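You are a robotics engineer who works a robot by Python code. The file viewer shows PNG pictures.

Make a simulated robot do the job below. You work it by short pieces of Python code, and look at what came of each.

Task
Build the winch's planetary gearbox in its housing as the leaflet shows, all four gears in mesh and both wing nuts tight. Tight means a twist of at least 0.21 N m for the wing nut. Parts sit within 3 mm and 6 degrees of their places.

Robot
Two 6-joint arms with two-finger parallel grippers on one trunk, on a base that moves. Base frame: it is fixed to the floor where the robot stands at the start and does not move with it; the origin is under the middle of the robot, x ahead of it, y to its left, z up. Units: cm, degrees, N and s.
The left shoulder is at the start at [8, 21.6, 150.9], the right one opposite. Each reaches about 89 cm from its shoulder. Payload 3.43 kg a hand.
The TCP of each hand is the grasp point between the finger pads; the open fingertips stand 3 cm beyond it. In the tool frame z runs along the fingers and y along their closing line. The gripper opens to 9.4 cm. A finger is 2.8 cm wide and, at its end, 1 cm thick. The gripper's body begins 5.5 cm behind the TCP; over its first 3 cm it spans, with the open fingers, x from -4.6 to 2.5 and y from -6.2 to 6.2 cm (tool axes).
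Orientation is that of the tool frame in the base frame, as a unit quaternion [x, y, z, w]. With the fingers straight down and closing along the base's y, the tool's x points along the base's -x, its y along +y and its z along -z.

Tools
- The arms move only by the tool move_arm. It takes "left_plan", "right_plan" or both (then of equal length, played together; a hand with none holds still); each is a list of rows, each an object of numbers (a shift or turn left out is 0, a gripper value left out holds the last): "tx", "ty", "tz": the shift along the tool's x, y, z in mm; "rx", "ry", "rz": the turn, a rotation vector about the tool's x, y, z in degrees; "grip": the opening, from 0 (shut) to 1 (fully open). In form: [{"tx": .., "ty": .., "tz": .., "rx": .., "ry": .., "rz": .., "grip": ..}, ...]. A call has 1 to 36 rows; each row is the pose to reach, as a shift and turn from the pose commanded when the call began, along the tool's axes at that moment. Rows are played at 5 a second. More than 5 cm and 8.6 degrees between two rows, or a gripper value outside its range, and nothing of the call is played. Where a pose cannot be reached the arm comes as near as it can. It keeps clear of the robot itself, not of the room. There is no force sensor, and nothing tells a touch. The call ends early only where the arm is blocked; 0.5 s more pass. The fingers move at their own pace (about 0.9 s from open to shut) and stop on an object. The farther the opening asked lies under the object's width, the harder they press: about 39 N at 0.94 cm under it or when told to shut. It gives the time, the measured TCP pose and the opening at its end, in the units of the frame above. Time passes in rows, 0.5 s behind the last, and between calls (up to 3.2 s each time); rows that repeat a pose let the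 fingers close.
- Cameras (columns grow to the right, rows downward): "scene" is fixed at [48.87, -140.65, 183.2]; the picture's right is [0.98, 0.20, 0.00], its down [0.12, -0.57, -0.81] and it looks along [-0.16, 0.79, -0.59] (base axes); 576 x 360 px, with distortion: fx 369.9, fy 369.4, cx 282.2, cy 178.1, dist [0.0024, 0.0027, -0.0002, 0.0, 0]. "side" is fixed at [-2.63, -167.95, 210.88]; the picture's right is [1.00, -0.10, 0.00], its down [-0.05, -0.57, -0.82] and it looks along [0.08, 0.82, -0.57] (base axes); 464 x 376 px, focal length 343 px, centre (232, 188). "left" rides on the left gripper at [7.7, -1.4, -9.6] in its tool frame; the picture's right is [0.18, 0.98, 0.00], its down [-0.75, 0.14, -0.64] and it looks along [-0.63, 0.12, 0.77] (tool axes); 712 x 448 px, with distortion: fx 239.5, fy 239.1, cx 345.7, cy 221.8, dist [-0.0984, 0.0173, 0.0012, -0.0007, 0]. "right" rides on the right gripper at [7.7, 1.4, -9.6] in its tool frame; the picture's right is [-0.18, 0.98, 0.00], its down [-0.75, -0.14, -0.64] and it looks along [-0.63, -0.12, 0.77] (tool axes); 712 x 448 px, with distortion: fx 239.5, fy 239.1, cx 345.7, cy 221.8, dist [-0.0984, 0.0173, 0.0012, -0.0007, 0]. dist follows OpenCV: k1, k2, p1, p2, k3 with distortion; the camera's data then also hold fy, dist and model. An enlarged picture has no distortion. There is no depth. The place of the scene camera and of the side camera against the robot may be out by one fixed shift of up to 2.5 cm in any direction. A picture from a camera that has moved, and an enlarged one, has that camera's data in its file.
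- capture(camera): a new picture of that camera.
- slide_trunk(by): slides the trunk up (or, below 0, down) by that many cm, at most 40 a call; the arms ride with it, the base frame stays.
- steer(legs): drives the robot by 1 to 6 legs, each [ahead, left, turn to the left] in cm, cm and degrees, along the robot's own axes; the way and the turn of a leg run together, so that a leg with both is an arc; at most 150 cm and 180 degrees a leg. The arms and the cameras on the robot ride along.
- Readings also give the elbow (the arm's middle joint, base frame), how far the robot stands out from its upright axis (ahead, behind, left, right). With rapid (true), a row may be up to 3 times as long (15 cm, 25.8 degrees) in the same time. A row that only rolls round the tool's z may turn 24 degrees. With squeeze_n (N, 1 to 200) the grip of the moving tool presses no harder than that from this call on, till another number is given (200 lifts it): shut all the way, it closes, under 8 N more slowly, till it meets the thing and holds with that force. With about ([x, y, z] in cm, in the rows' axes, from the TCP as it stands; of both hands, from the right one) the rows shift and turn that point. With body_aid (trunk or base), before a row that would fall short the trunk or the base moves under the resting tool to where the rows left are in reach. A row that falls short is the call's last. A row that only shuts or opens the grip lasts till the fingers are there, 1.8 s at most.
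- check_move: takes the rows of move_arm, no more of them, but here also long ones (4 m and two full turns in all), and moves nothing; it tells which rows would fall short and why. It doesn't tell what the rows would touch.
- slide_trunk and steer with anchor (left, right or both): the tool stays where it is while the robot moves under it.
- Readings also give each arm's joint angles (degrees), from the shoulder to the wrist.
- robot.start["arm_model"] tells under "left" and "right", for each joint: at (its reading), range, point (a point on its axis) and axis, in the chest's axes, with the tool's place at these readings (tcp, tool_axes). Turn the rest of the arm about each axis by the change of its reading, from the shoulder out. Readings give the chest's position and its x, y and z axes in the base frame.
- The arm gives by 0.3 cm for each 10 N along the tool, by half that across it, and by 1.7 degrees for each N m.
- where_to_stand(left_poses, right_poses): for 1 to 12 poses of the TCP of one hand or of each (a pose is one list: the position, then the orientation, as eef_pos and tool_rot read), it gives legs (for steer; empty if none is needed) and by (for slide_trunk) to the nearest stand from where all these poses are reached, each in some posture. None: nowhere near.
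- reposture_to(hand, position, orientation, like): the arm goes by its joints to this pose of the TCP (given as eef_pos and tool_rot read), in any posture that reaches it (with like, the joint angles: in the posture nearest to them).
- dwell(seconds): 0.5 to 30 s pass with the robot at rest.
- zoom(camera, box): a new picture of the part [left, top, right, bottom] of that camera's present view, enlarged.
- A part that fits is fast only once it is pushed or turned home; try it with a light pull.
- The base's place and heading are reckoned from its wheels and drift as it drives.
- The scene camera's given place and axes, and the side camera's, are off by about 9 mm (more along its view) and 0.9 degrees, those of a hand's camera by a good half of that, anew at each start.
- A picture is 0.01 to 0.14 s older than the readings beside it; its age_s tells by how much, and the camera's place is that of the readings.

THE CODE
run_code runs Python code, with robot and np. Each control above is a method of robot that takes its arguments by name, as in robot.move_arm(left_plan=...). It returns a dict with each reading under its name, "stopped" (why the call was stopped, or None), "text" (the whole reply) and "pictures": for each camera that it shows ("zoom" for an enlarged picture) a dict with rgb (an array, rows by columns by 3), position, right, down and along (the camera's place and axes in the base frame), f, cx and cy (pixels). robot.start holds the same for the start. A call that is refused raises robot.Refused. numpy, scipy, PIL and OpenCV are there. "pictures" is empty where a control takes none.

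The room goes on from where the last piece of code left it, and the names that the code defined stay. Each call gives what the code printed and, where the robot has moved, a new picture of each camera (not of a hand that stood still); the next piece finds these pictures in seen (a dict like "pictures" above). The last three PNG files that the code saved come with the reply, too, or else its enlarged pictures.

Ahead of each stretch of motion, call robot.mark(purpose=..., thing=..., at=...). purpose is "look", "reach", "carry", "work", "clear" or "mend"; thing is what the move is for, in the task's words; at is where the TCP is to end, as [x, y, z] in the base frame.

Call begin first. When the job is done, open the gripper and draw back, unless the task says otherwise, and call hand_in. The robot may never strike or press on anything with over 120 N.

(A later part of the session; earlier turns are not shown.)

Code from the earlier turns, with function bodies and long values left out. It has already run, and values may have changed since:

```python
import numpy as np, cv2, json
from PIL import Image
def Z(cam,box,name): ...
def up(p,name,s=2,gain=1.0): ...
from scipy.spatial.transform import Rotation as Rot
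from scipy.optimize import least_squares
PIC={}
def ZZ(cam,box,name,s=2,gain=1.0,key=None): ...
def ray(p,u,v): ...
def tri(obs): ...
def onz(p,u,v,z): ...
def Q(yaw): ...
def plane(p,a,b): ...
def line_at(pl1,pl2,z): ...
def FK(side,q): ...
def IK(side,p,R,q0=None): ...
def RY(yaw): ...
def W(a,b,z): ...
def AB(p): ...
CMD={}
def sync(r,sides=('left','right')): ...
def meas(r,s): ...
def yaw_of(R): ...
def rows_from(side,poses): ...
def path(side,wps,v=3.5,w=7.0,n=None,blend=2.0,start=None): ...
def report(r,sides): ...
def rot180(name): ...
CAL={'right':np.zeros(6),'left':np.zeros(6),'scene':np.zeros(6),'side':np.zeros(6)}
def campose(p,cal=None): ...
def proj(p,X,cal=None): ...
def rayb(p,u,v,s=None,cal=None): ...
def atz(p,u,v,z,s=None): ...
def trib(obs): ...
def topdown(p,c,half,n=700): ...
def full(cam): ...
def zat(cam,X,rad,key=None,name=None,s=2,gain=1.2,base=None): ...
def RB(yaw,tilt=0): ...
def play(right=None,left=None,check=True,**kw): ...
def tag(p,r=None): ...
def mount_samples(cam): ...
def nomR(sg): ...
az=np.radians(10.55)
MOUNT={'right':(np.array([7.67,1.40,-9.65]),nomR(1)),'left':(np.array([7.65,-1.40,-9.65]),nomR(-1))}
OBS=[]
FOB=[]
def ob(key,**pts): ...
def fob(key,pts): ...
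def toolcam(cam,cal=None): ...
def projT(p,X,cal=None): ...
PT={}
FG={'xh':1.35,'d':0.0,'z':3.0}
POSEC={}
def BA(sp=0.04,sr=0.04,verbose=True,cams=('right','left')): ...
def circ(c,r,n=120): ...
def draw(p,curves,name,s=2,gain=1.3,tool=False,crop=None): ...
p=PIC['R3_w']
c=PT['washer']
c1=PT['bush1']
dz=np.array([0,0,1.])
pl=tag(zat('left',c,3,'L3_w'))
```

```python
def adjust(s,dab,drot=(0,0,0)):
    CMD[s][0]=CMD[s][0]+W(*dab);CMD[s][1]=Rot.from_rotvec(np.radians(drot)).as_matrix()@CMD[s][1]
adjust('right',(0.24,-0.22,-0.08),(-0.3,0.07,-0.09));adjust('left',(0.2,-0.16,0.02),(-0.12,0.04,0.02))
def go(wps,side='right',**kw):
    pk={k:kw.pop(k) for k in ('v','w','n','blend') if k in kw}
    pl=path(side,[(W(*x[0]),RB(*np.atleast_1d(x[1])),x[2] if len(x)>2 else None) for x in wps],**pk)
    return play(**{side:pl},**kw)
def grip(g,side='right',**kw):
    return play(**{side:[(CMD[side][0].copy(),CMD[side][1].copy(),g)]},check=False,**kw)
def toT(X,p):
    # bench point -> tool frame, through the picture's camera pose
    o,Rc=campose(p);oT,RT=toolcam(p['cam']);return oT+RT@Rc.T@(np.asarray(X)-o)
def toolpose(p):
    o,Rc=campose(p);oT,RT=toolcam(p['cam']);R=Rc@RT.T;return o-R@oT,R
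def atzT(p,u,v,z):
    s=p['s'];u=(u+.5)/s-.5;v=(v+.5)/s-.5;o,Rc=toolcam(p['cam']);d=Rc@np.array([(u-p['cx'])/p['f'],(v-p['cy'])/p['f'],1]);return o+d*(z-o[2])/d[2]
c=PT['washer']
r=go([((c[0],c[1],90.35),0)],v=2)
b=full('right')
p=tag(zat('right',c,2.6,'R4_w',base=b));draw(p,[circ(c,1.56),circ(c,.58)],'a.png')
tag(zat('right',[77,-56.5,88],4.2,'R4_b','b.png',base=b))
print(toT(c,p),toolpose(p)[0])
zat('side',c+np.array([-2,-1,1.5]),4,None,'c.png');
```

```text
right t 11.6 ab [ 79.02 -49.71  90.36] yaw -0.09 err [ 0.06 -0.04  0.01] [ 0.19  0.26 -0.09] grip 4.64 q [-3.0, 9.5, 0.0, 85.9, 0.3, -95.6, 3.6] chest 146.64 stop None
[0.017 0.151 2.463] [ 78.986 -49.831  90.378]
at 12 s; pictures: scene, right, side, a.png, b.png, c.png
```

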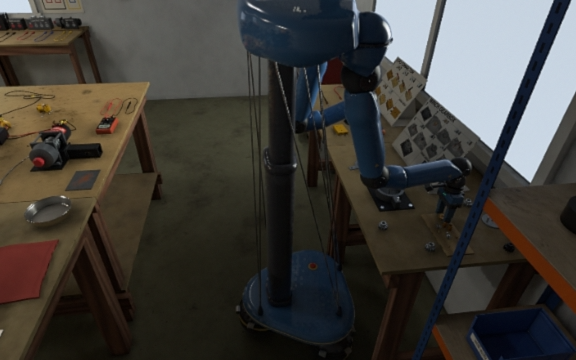

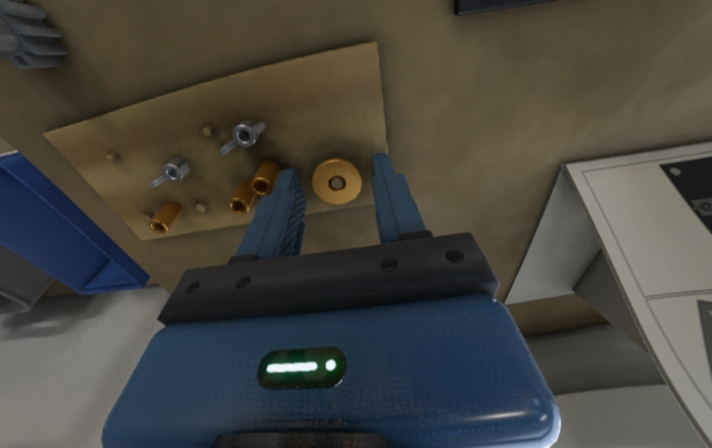

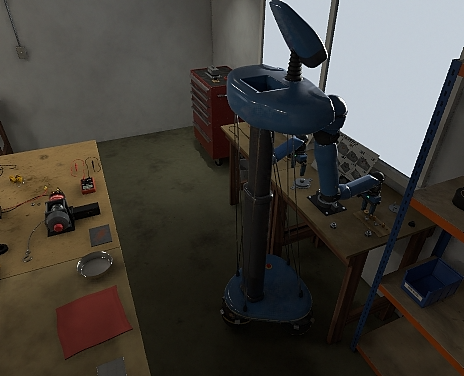

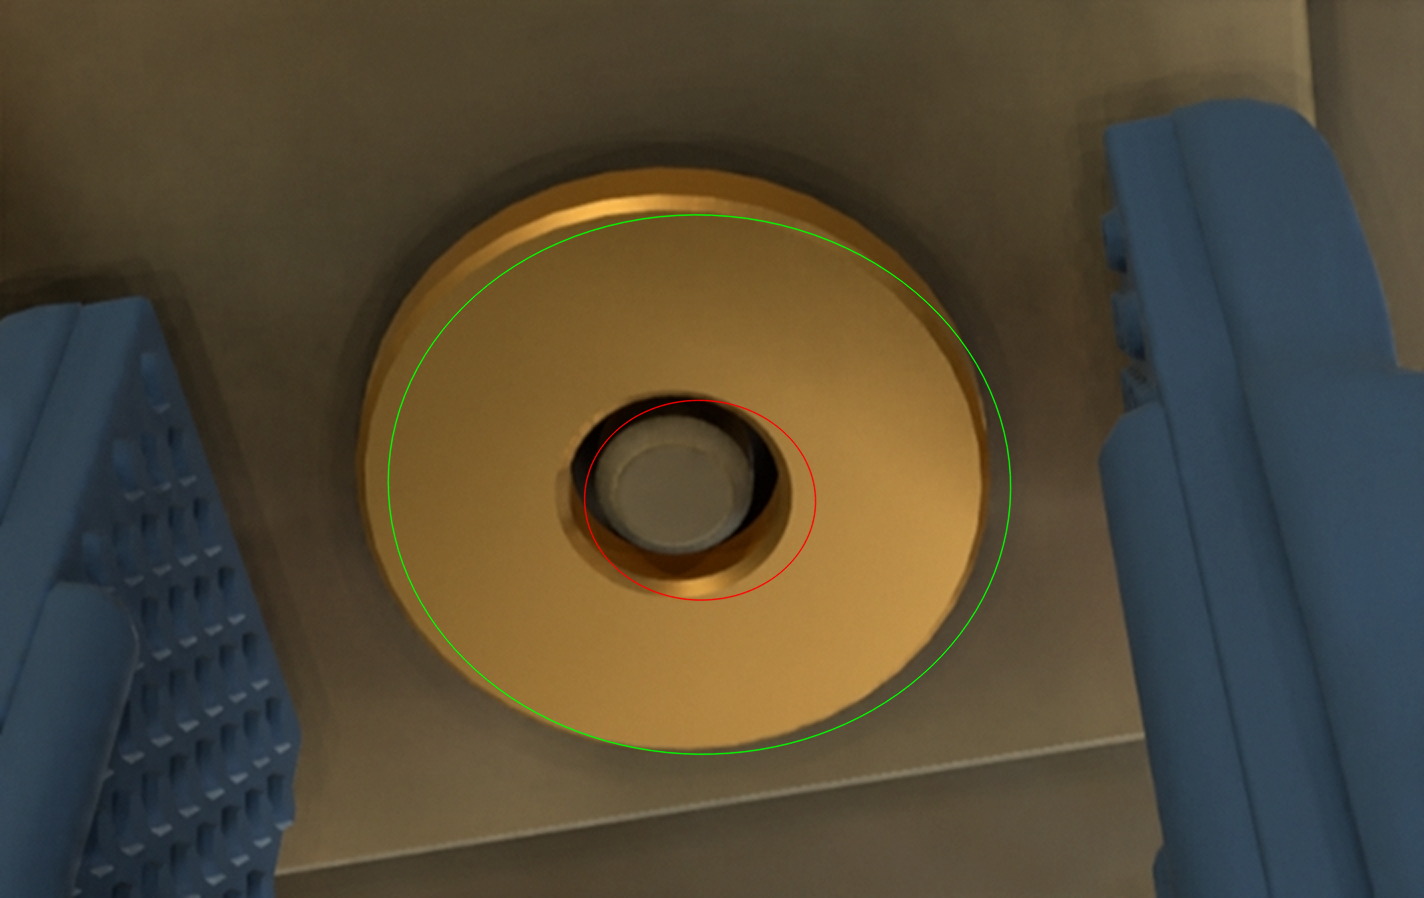

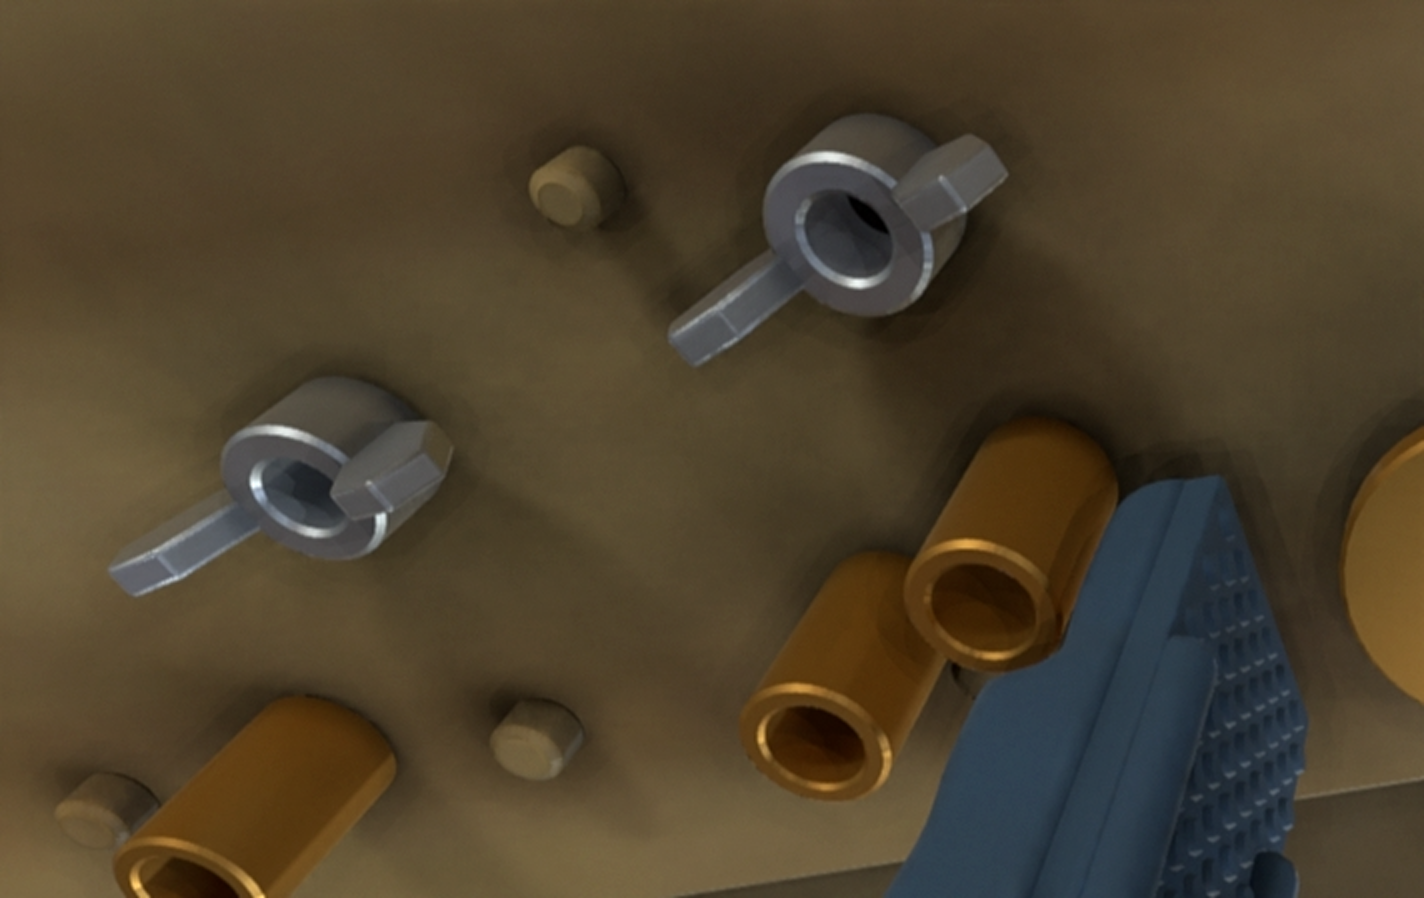

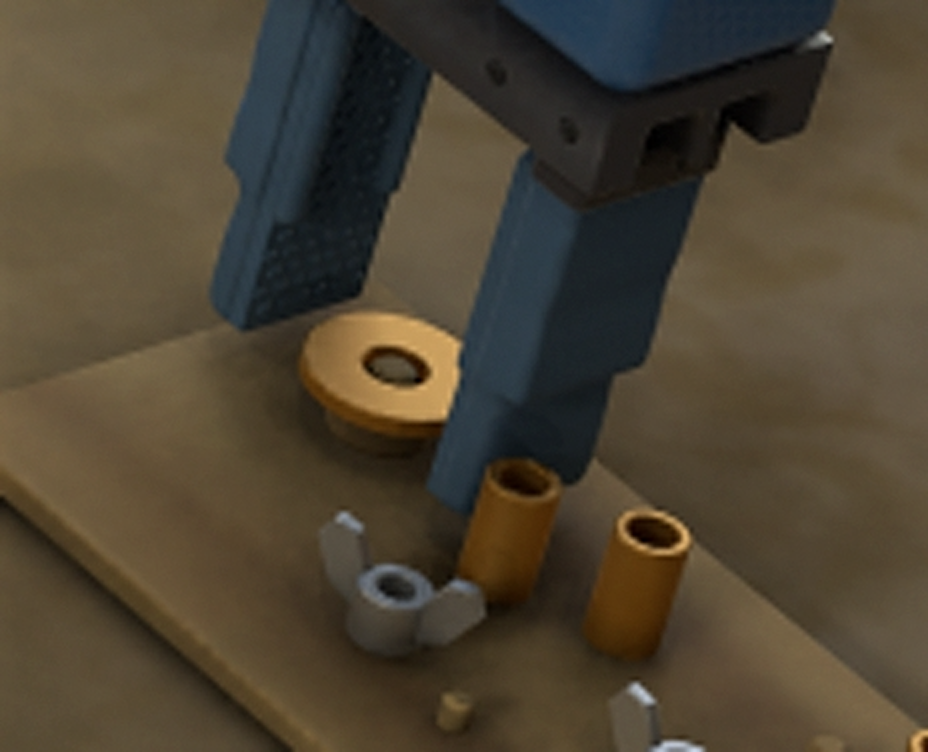

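```python
p=PIC['R4_b']
print('bush1 now',atz(p,982,609,88.85),'bush2',atz(p,816,745,88.86),PT['bush2'],'nut1',atz(p,843,238,87.58),PT['nut1'])
print('pegs',[atz(PIC['R3_b'],u,v,87.0) for u,v in [(1217,617),(793,692),(387,765),(877,160),(166,308)]])
ob('R4_w',washer=(674,494));ob('R4_b',bush2=(816,745),nut1=(843,238))
fob('R4_w',{(1,1):(1105,128),(1,-1):(148,296),(-1,-1):(301,735)})
BA()
print(toT(PT['washer'],PIC['R4_w']))
ZZ('side',[335,190,425,255],'a.png',3,1.5)
ZZ('scene',[410,195,520,264],'b.png',2,1.5)
ZZ('right',[200,90,400,230],'c.png',2,1.5);
```

```text
bush1 now [ 77.694 -54.077  88.85 ] bush2 [ 78.725 -56.081  88.86 ] [ 78.781 -55.959  88.861] nut1 [ 74.959 -54.394  87.58 ] [ 75.034 -54.274  87.573]
pegs [array([ 79.468, -55.143,  87.   ]), array([ 79.452, -60.141,  87.   ]), array([ 79.45 , -65.198,  87.   ]), array([ 74.483, -56.651,  87.   ]), array([ 74.45 , -64.119,  87.   ])]
cost 12.3 n 57
calR [ 0.522  0.44  -0.704 -0.266  0.265  0.112] [0.062 0.085 0.164 0.276 0.219 0.129]
calL [-0. -0. -0.  0.  0. -0.] [0.4 0.4 0.6 0.5 0.5 0.5]
{'xh': np.float64(1.361), 'd': np.float64(0.073), 'z': np.float64(3.005)}
bc [ 81.848 -46.278  86.531] [0.106 0.054 0.189]
bush1 [ 75.071 -50.054  88.857] [0.09  0.041 0.174]
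bush2 [ 78.72  -56.002  88.897] [0.091 0.046 0.158]
bush3 [ 79.143 -62.533  88.949] [0.096 0.053 0.162]
nut1 [ 74.97  -54.322  87.625] [0.09  0.046 0.164]
nut2 [ 76.152 -59.982  87.668] [0.094 0.052 0.162]
washer [ 78.896 -49.72   87.924] [0.096 0.042 0.172]
('right', 6.4) [ 0.034  0.007  0.028  0.005 -0.014  0.001]
('right', 9.1) [ 0.007 -0.028 -0.007 -0.007 -0.004 -0.007]
('right', 10.3) [-0.069 -0.027 -0.009 -0.009  0.02  -0.006]
('right', 11.6) [ 0.015  0.054 -0.01   0.013 -0.003  0.003]
[('R1_f', (-1, 1), array([ 0.5, -1.9]))]
[0.095 0.037 2.444]
at 12 s; pictures: a.png, b.png, c.png
```

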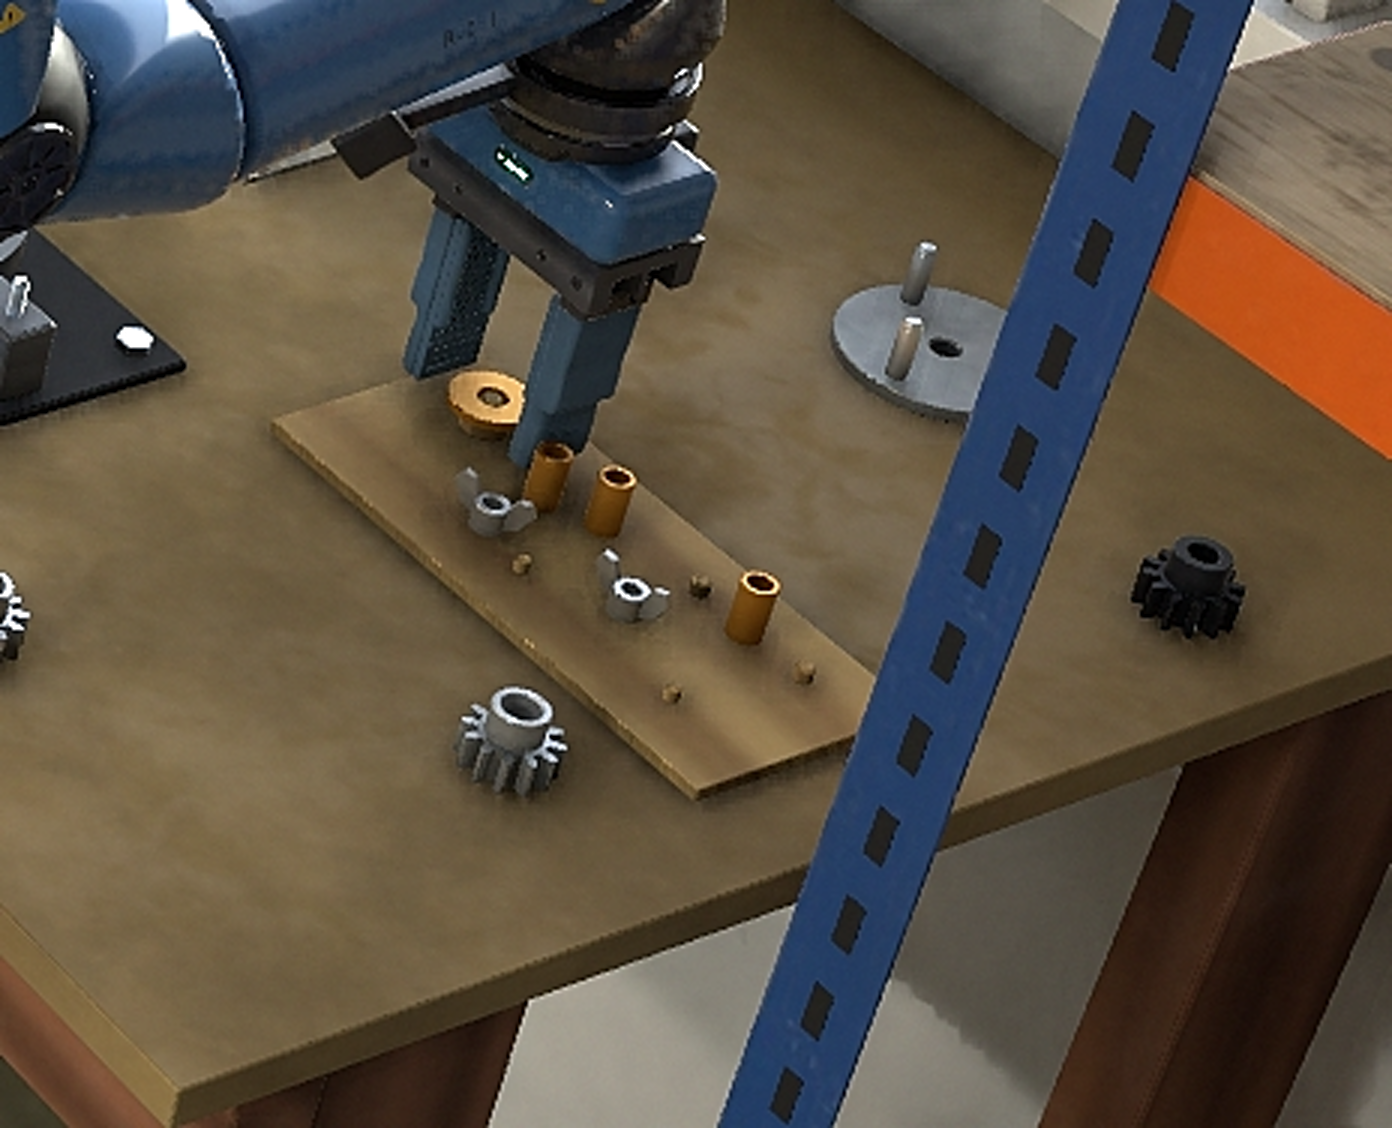

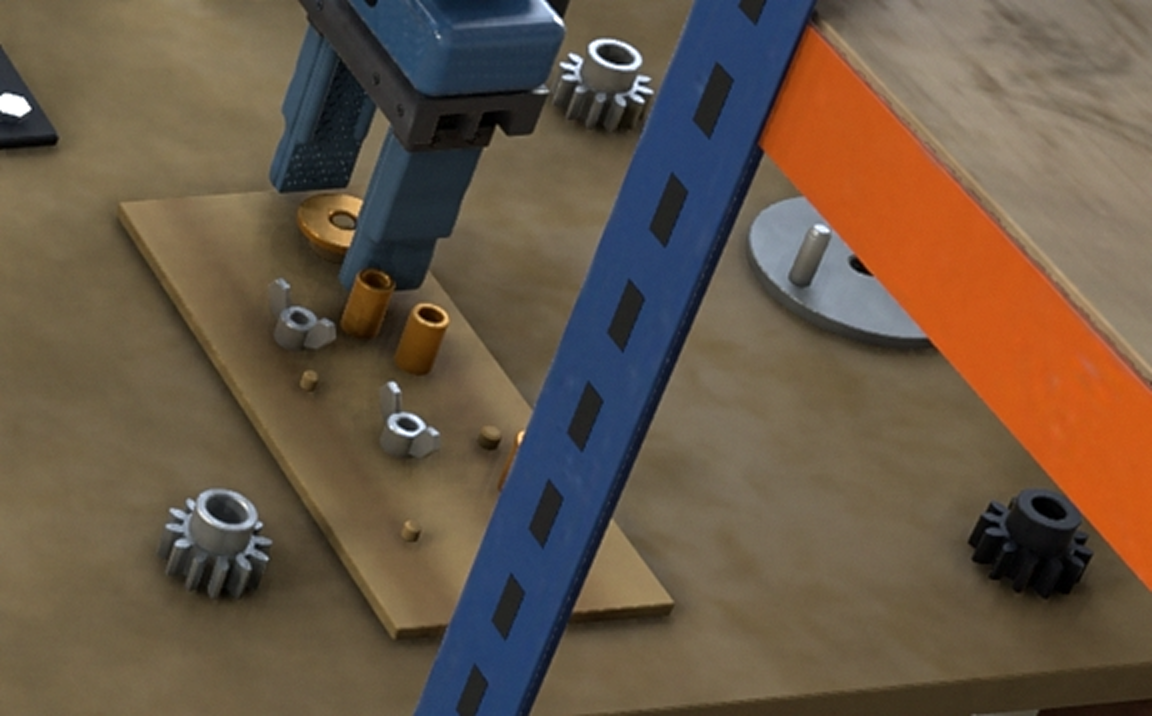

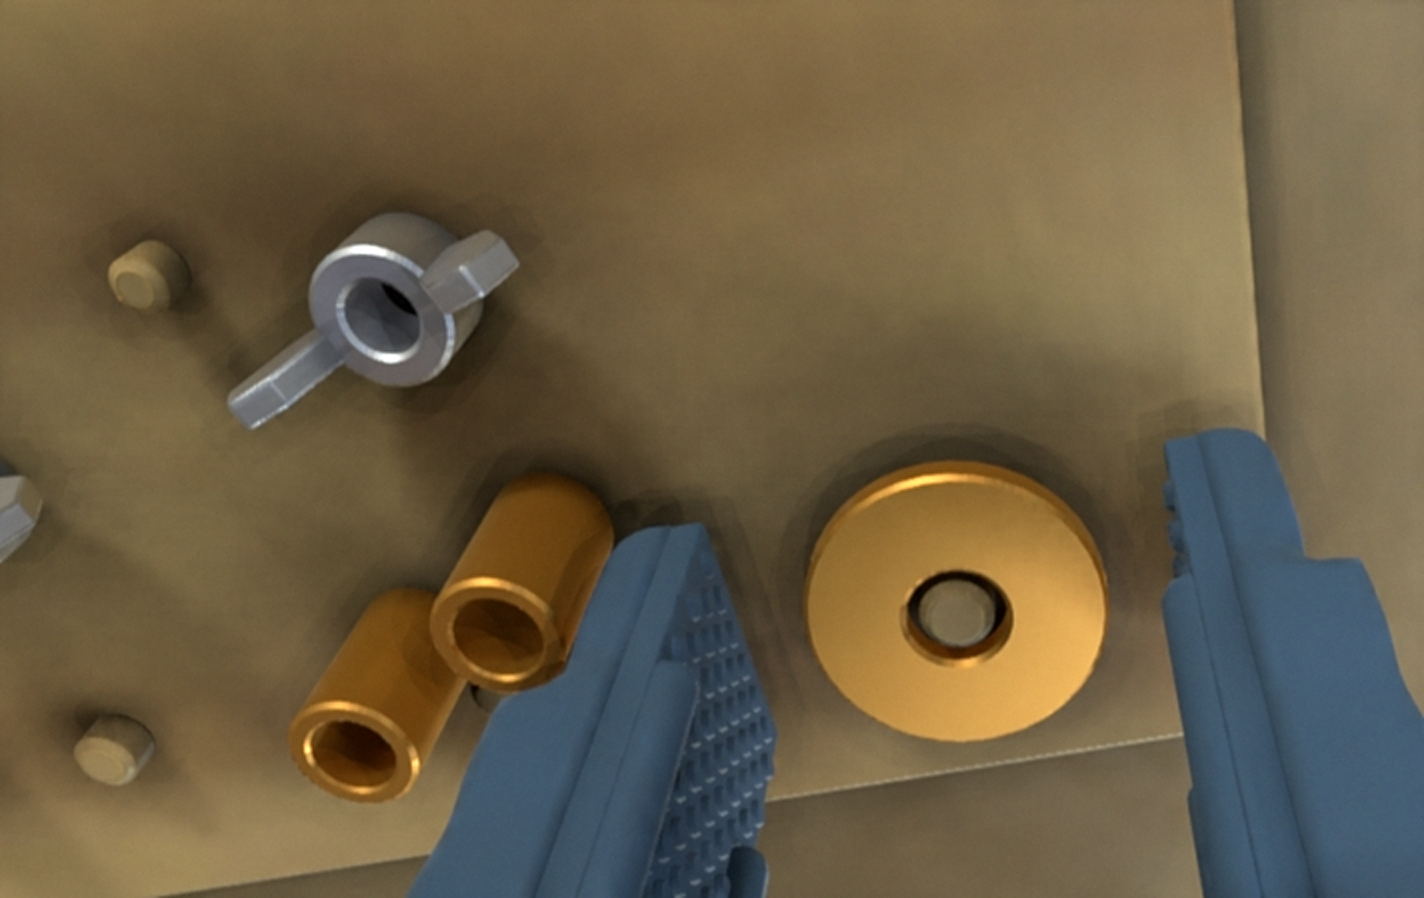

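```python
robot.mark(purpose='reach',thing='washer',at=list(CMD['right'][0]))
r=grip(0.0,squeeze_n=22)
c=PT['washer']
robot.mark(purpose='carry',thing='washer',at=list(W(64,-33.3,90)))
r=go([((c[0],c[1],94),0),((68.5,-40.5,98),0)],v=3.5)
b=full('right')
tag(zat('right',[64.3,-33.3,89.5],6,'R5_h','a.png',base=b))
tag(ZZ('right',[290,140,400,225],'b.png',2,1.3,'R5_f'))
tag(zat('right',[64.3,-42,89],5,'R5_s','c.png',base=b));
```

```text
right t 13.2 ab [ 79.07 -49.69  90.38] yaw -0.09 err [ 0.11 -0.03  0.03] [ 0.19  0.26 -0.09] grip 3.06 q [-3.1, 9.6, 0.0, 85.9, 0.3, -95.6, 3.7] chest 146.64 stop None
right t 15.3 ab [ 68.48 -40.6   97.96] yaw -0.09 err [-0.02 -0.1  -0.04] [ 0.19  0.26 -0.09] grip 3.06 q [-20.1, -2.3, 0.0, 113.7, 0.4, -111.5, 20.8] chest 146.63 stop None
at 15 s; pictures: scene, right, side, a.png, b.png, c.png
```

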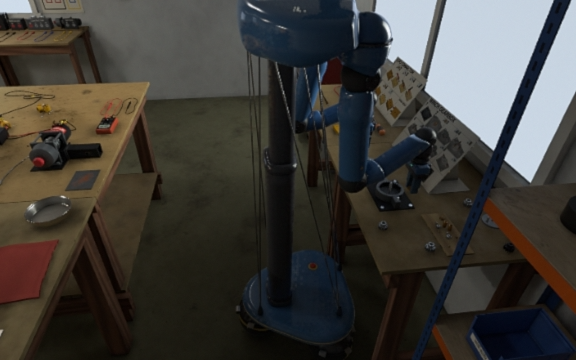

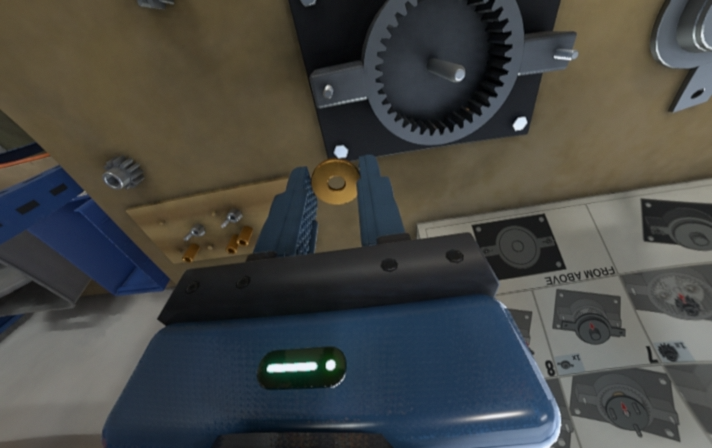

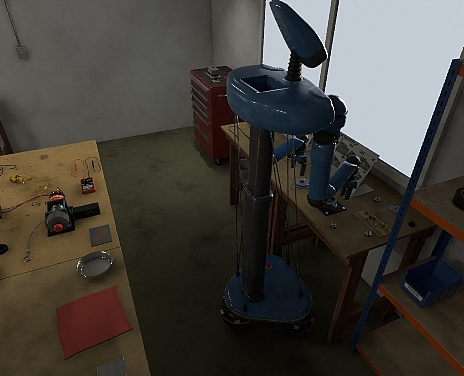

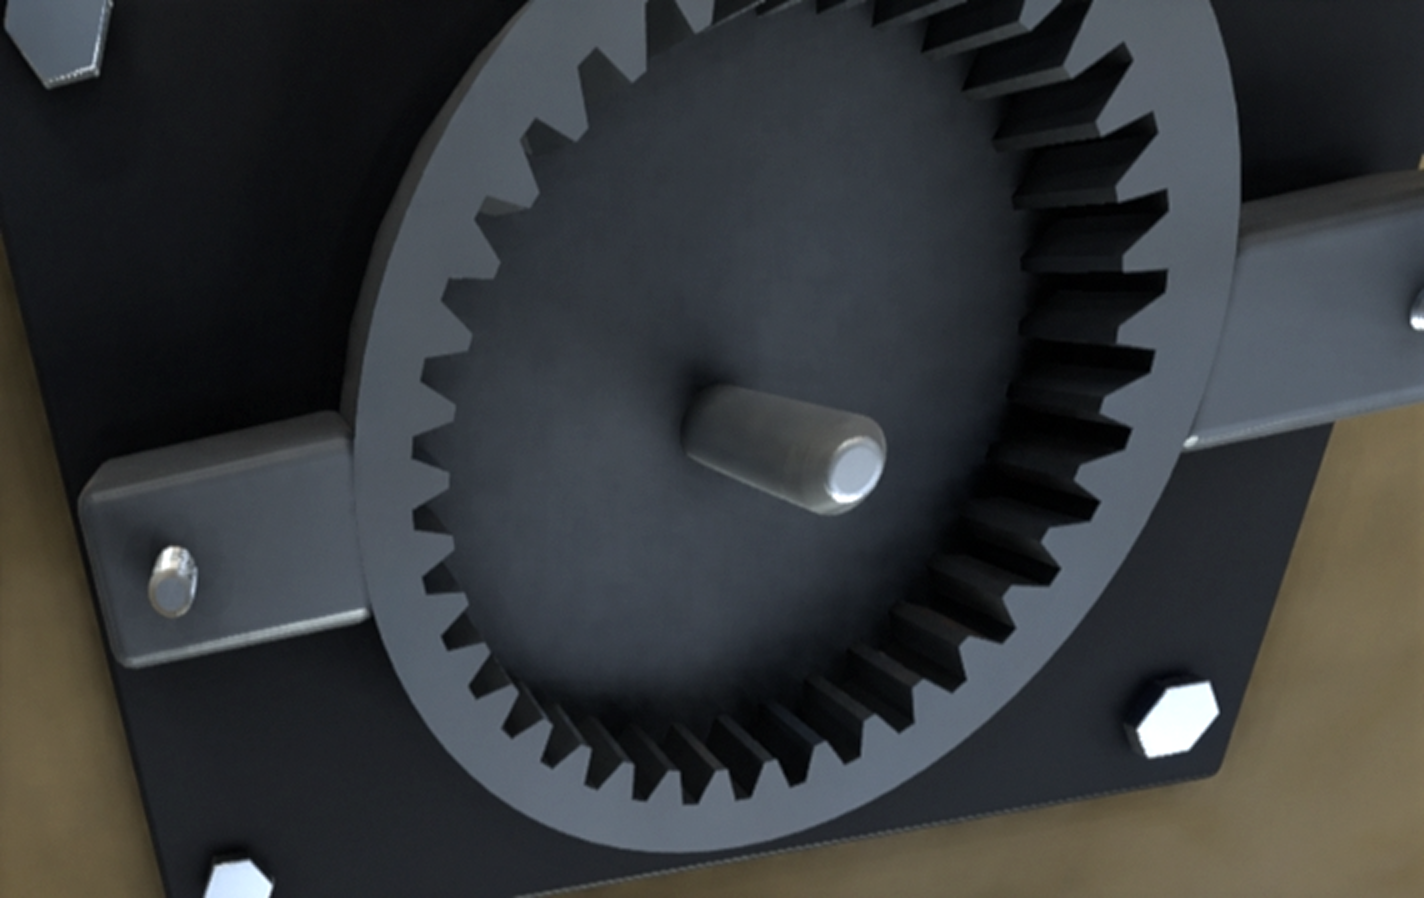

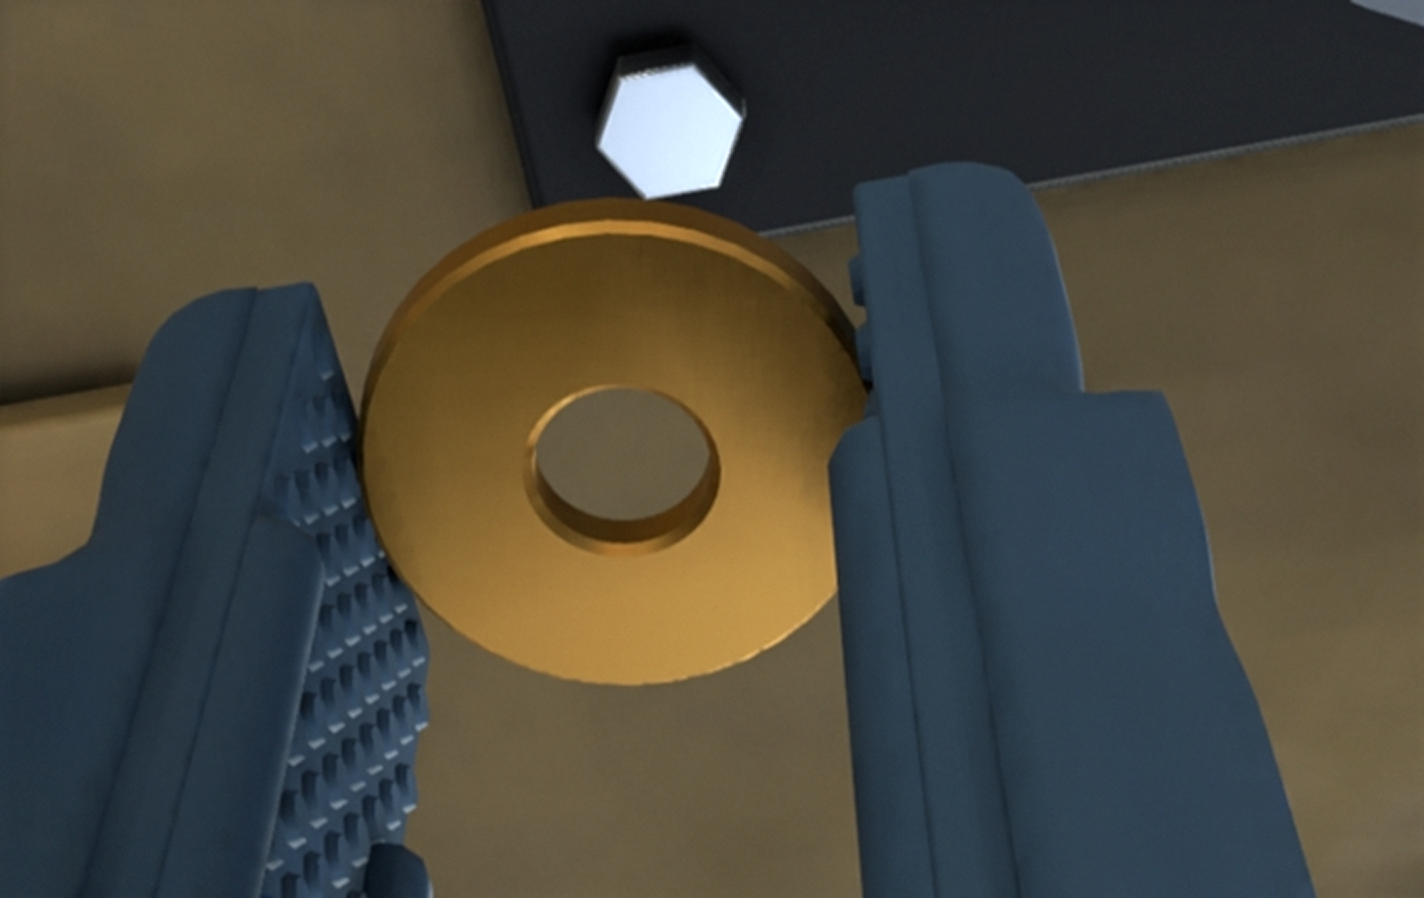

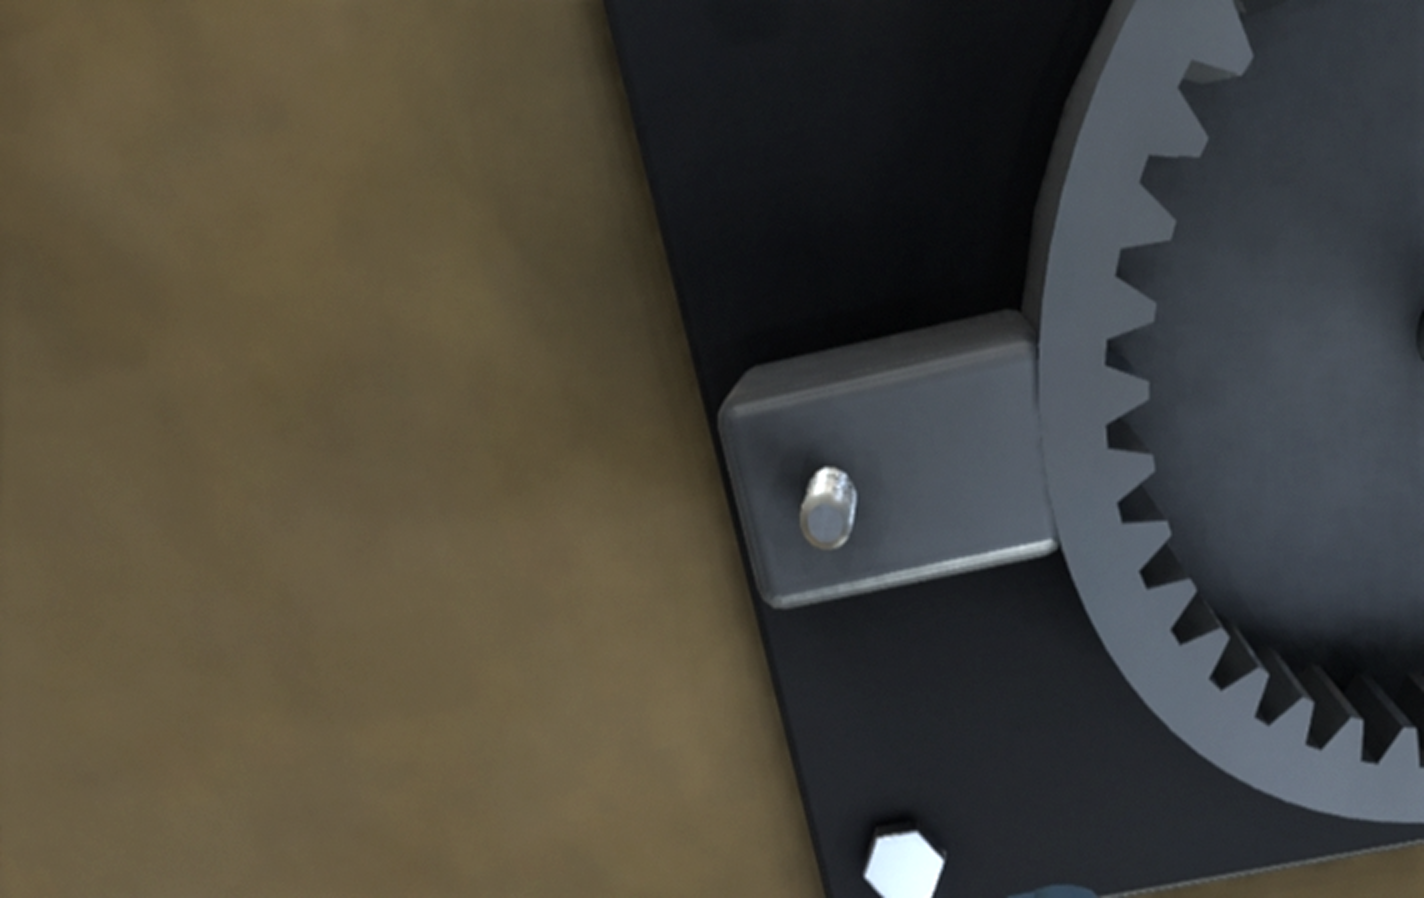

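```python
tag(ZZ('right',[165,195,265,275],'a.png',2,1.3,'R5_b'))
tag(ZZ('right',[430,25,595,140],'b.png',2,1.3,'R5_l'))
tag(ZZ('left',[215,130,445,250],'c.png',2,1.3,'L5_f'))
for k in ['L3_h','L3_w','L5_f']: print(PIC[k]['position'],PIC[k]['t'])
```

```text
[ 50.8    7.27 108.47] 10.3
[ 50.8    7.27 108.47] 10.3
[ 50.83   7.27 108.44] 15.3
at 15 s; pictures: a.png, b.png, c.png
```

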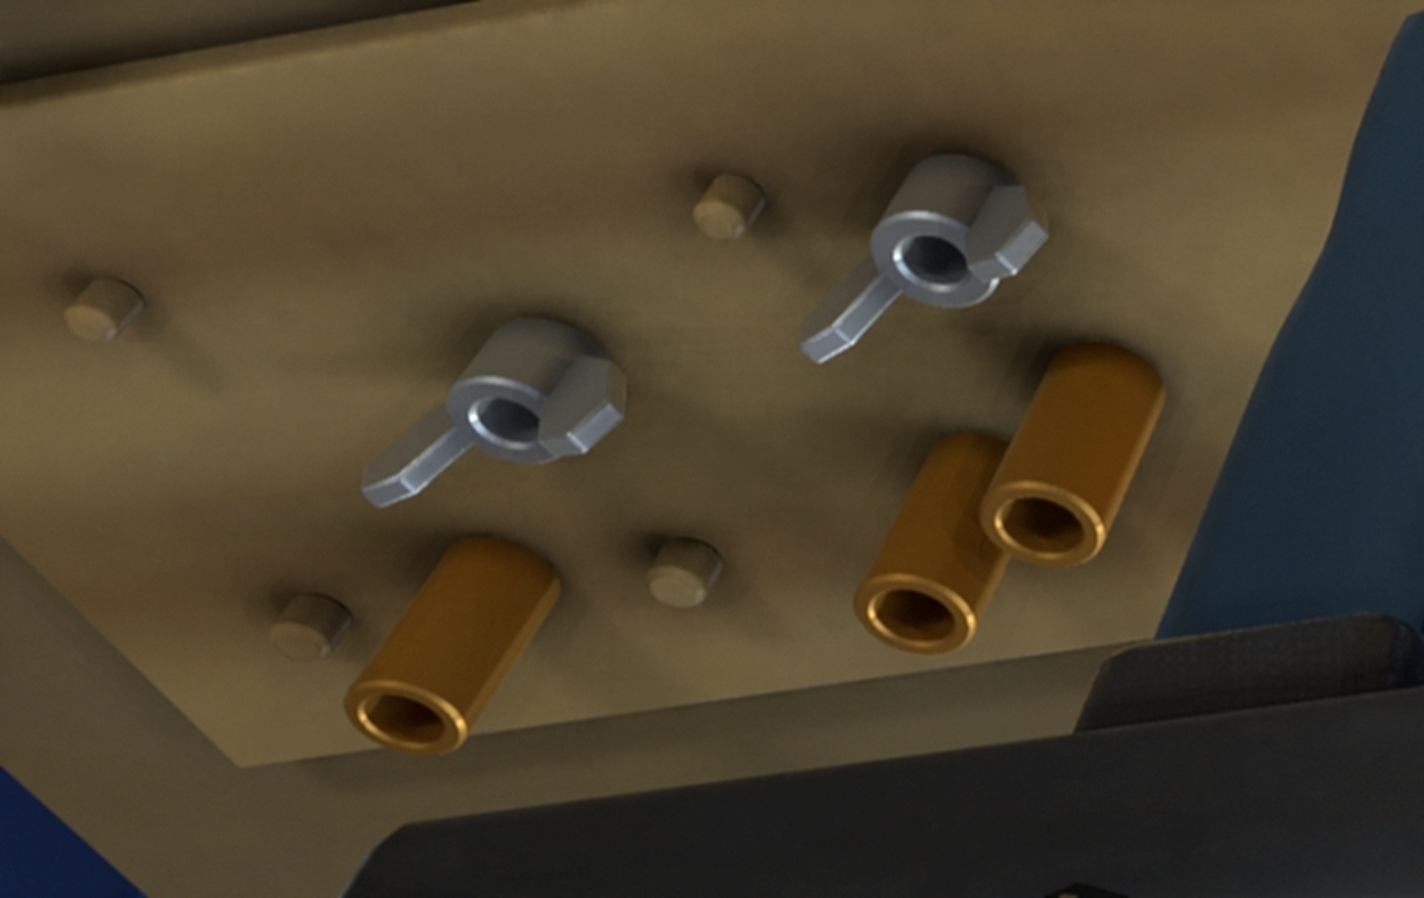

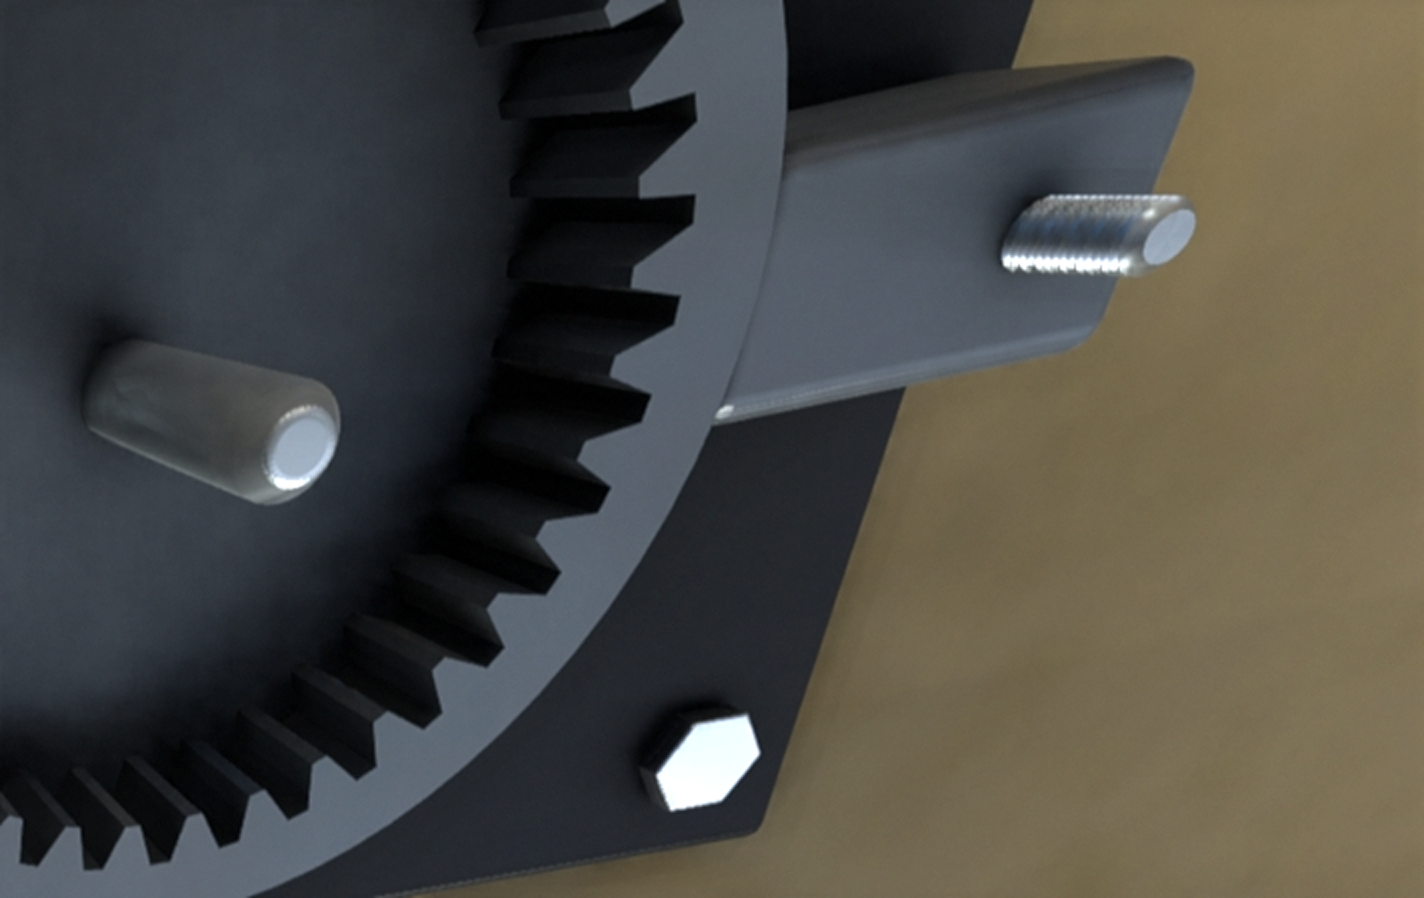

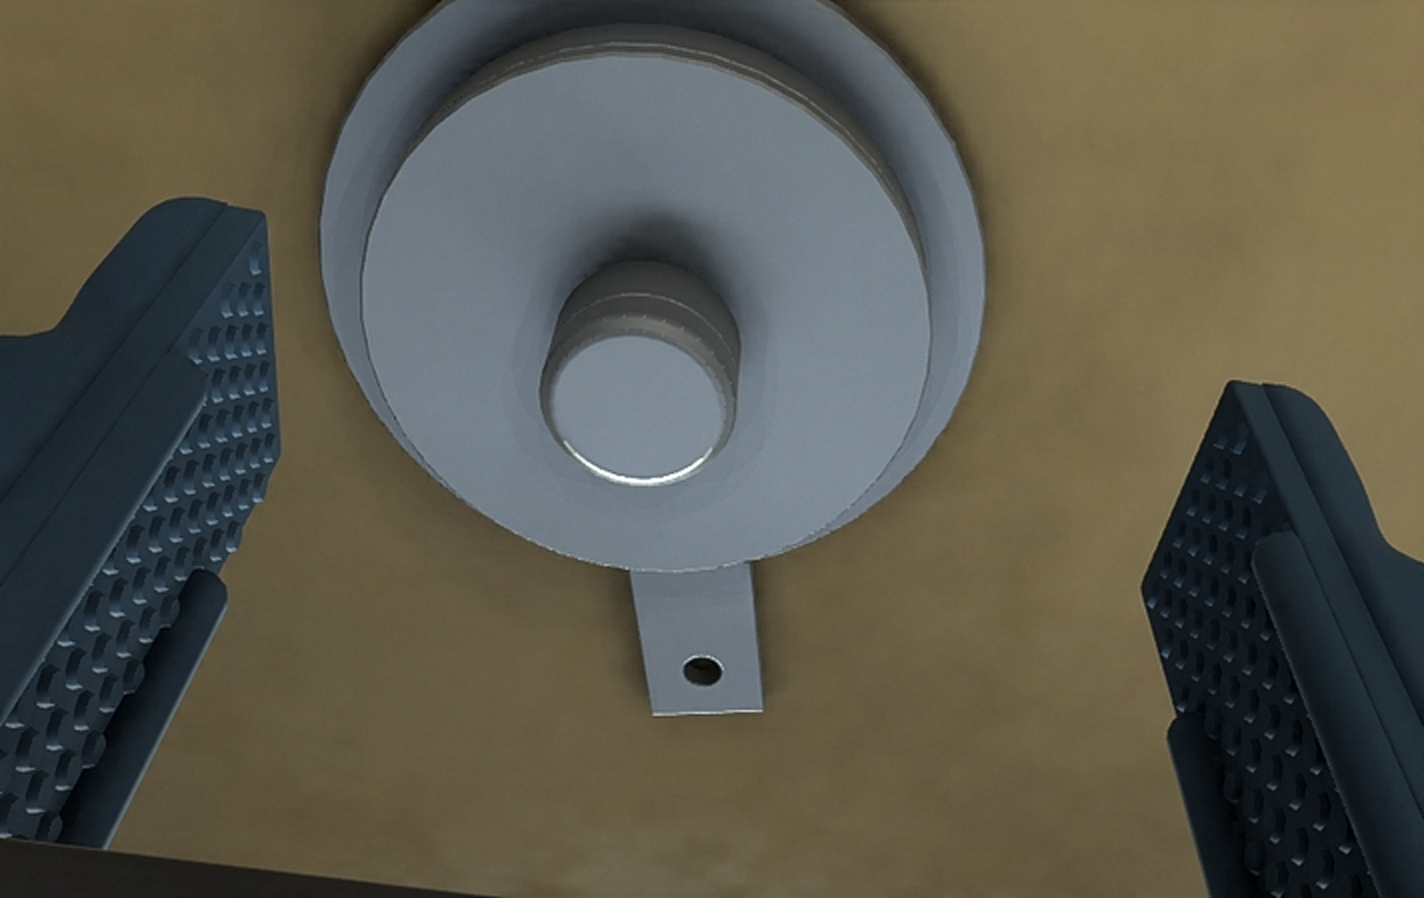

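```python
up(PIC['L2_h'],'a.png',2,1.3)
tag(ZZ('left',[0,85,200,215],'b.png',2,1.4,'L5_h'))
tag(ZZ('left',[0,185,110,325],'c.png',2,1.4,'L5_b'));
```

```text
at 15 s; pictures: a.png, b.png, c.png
```

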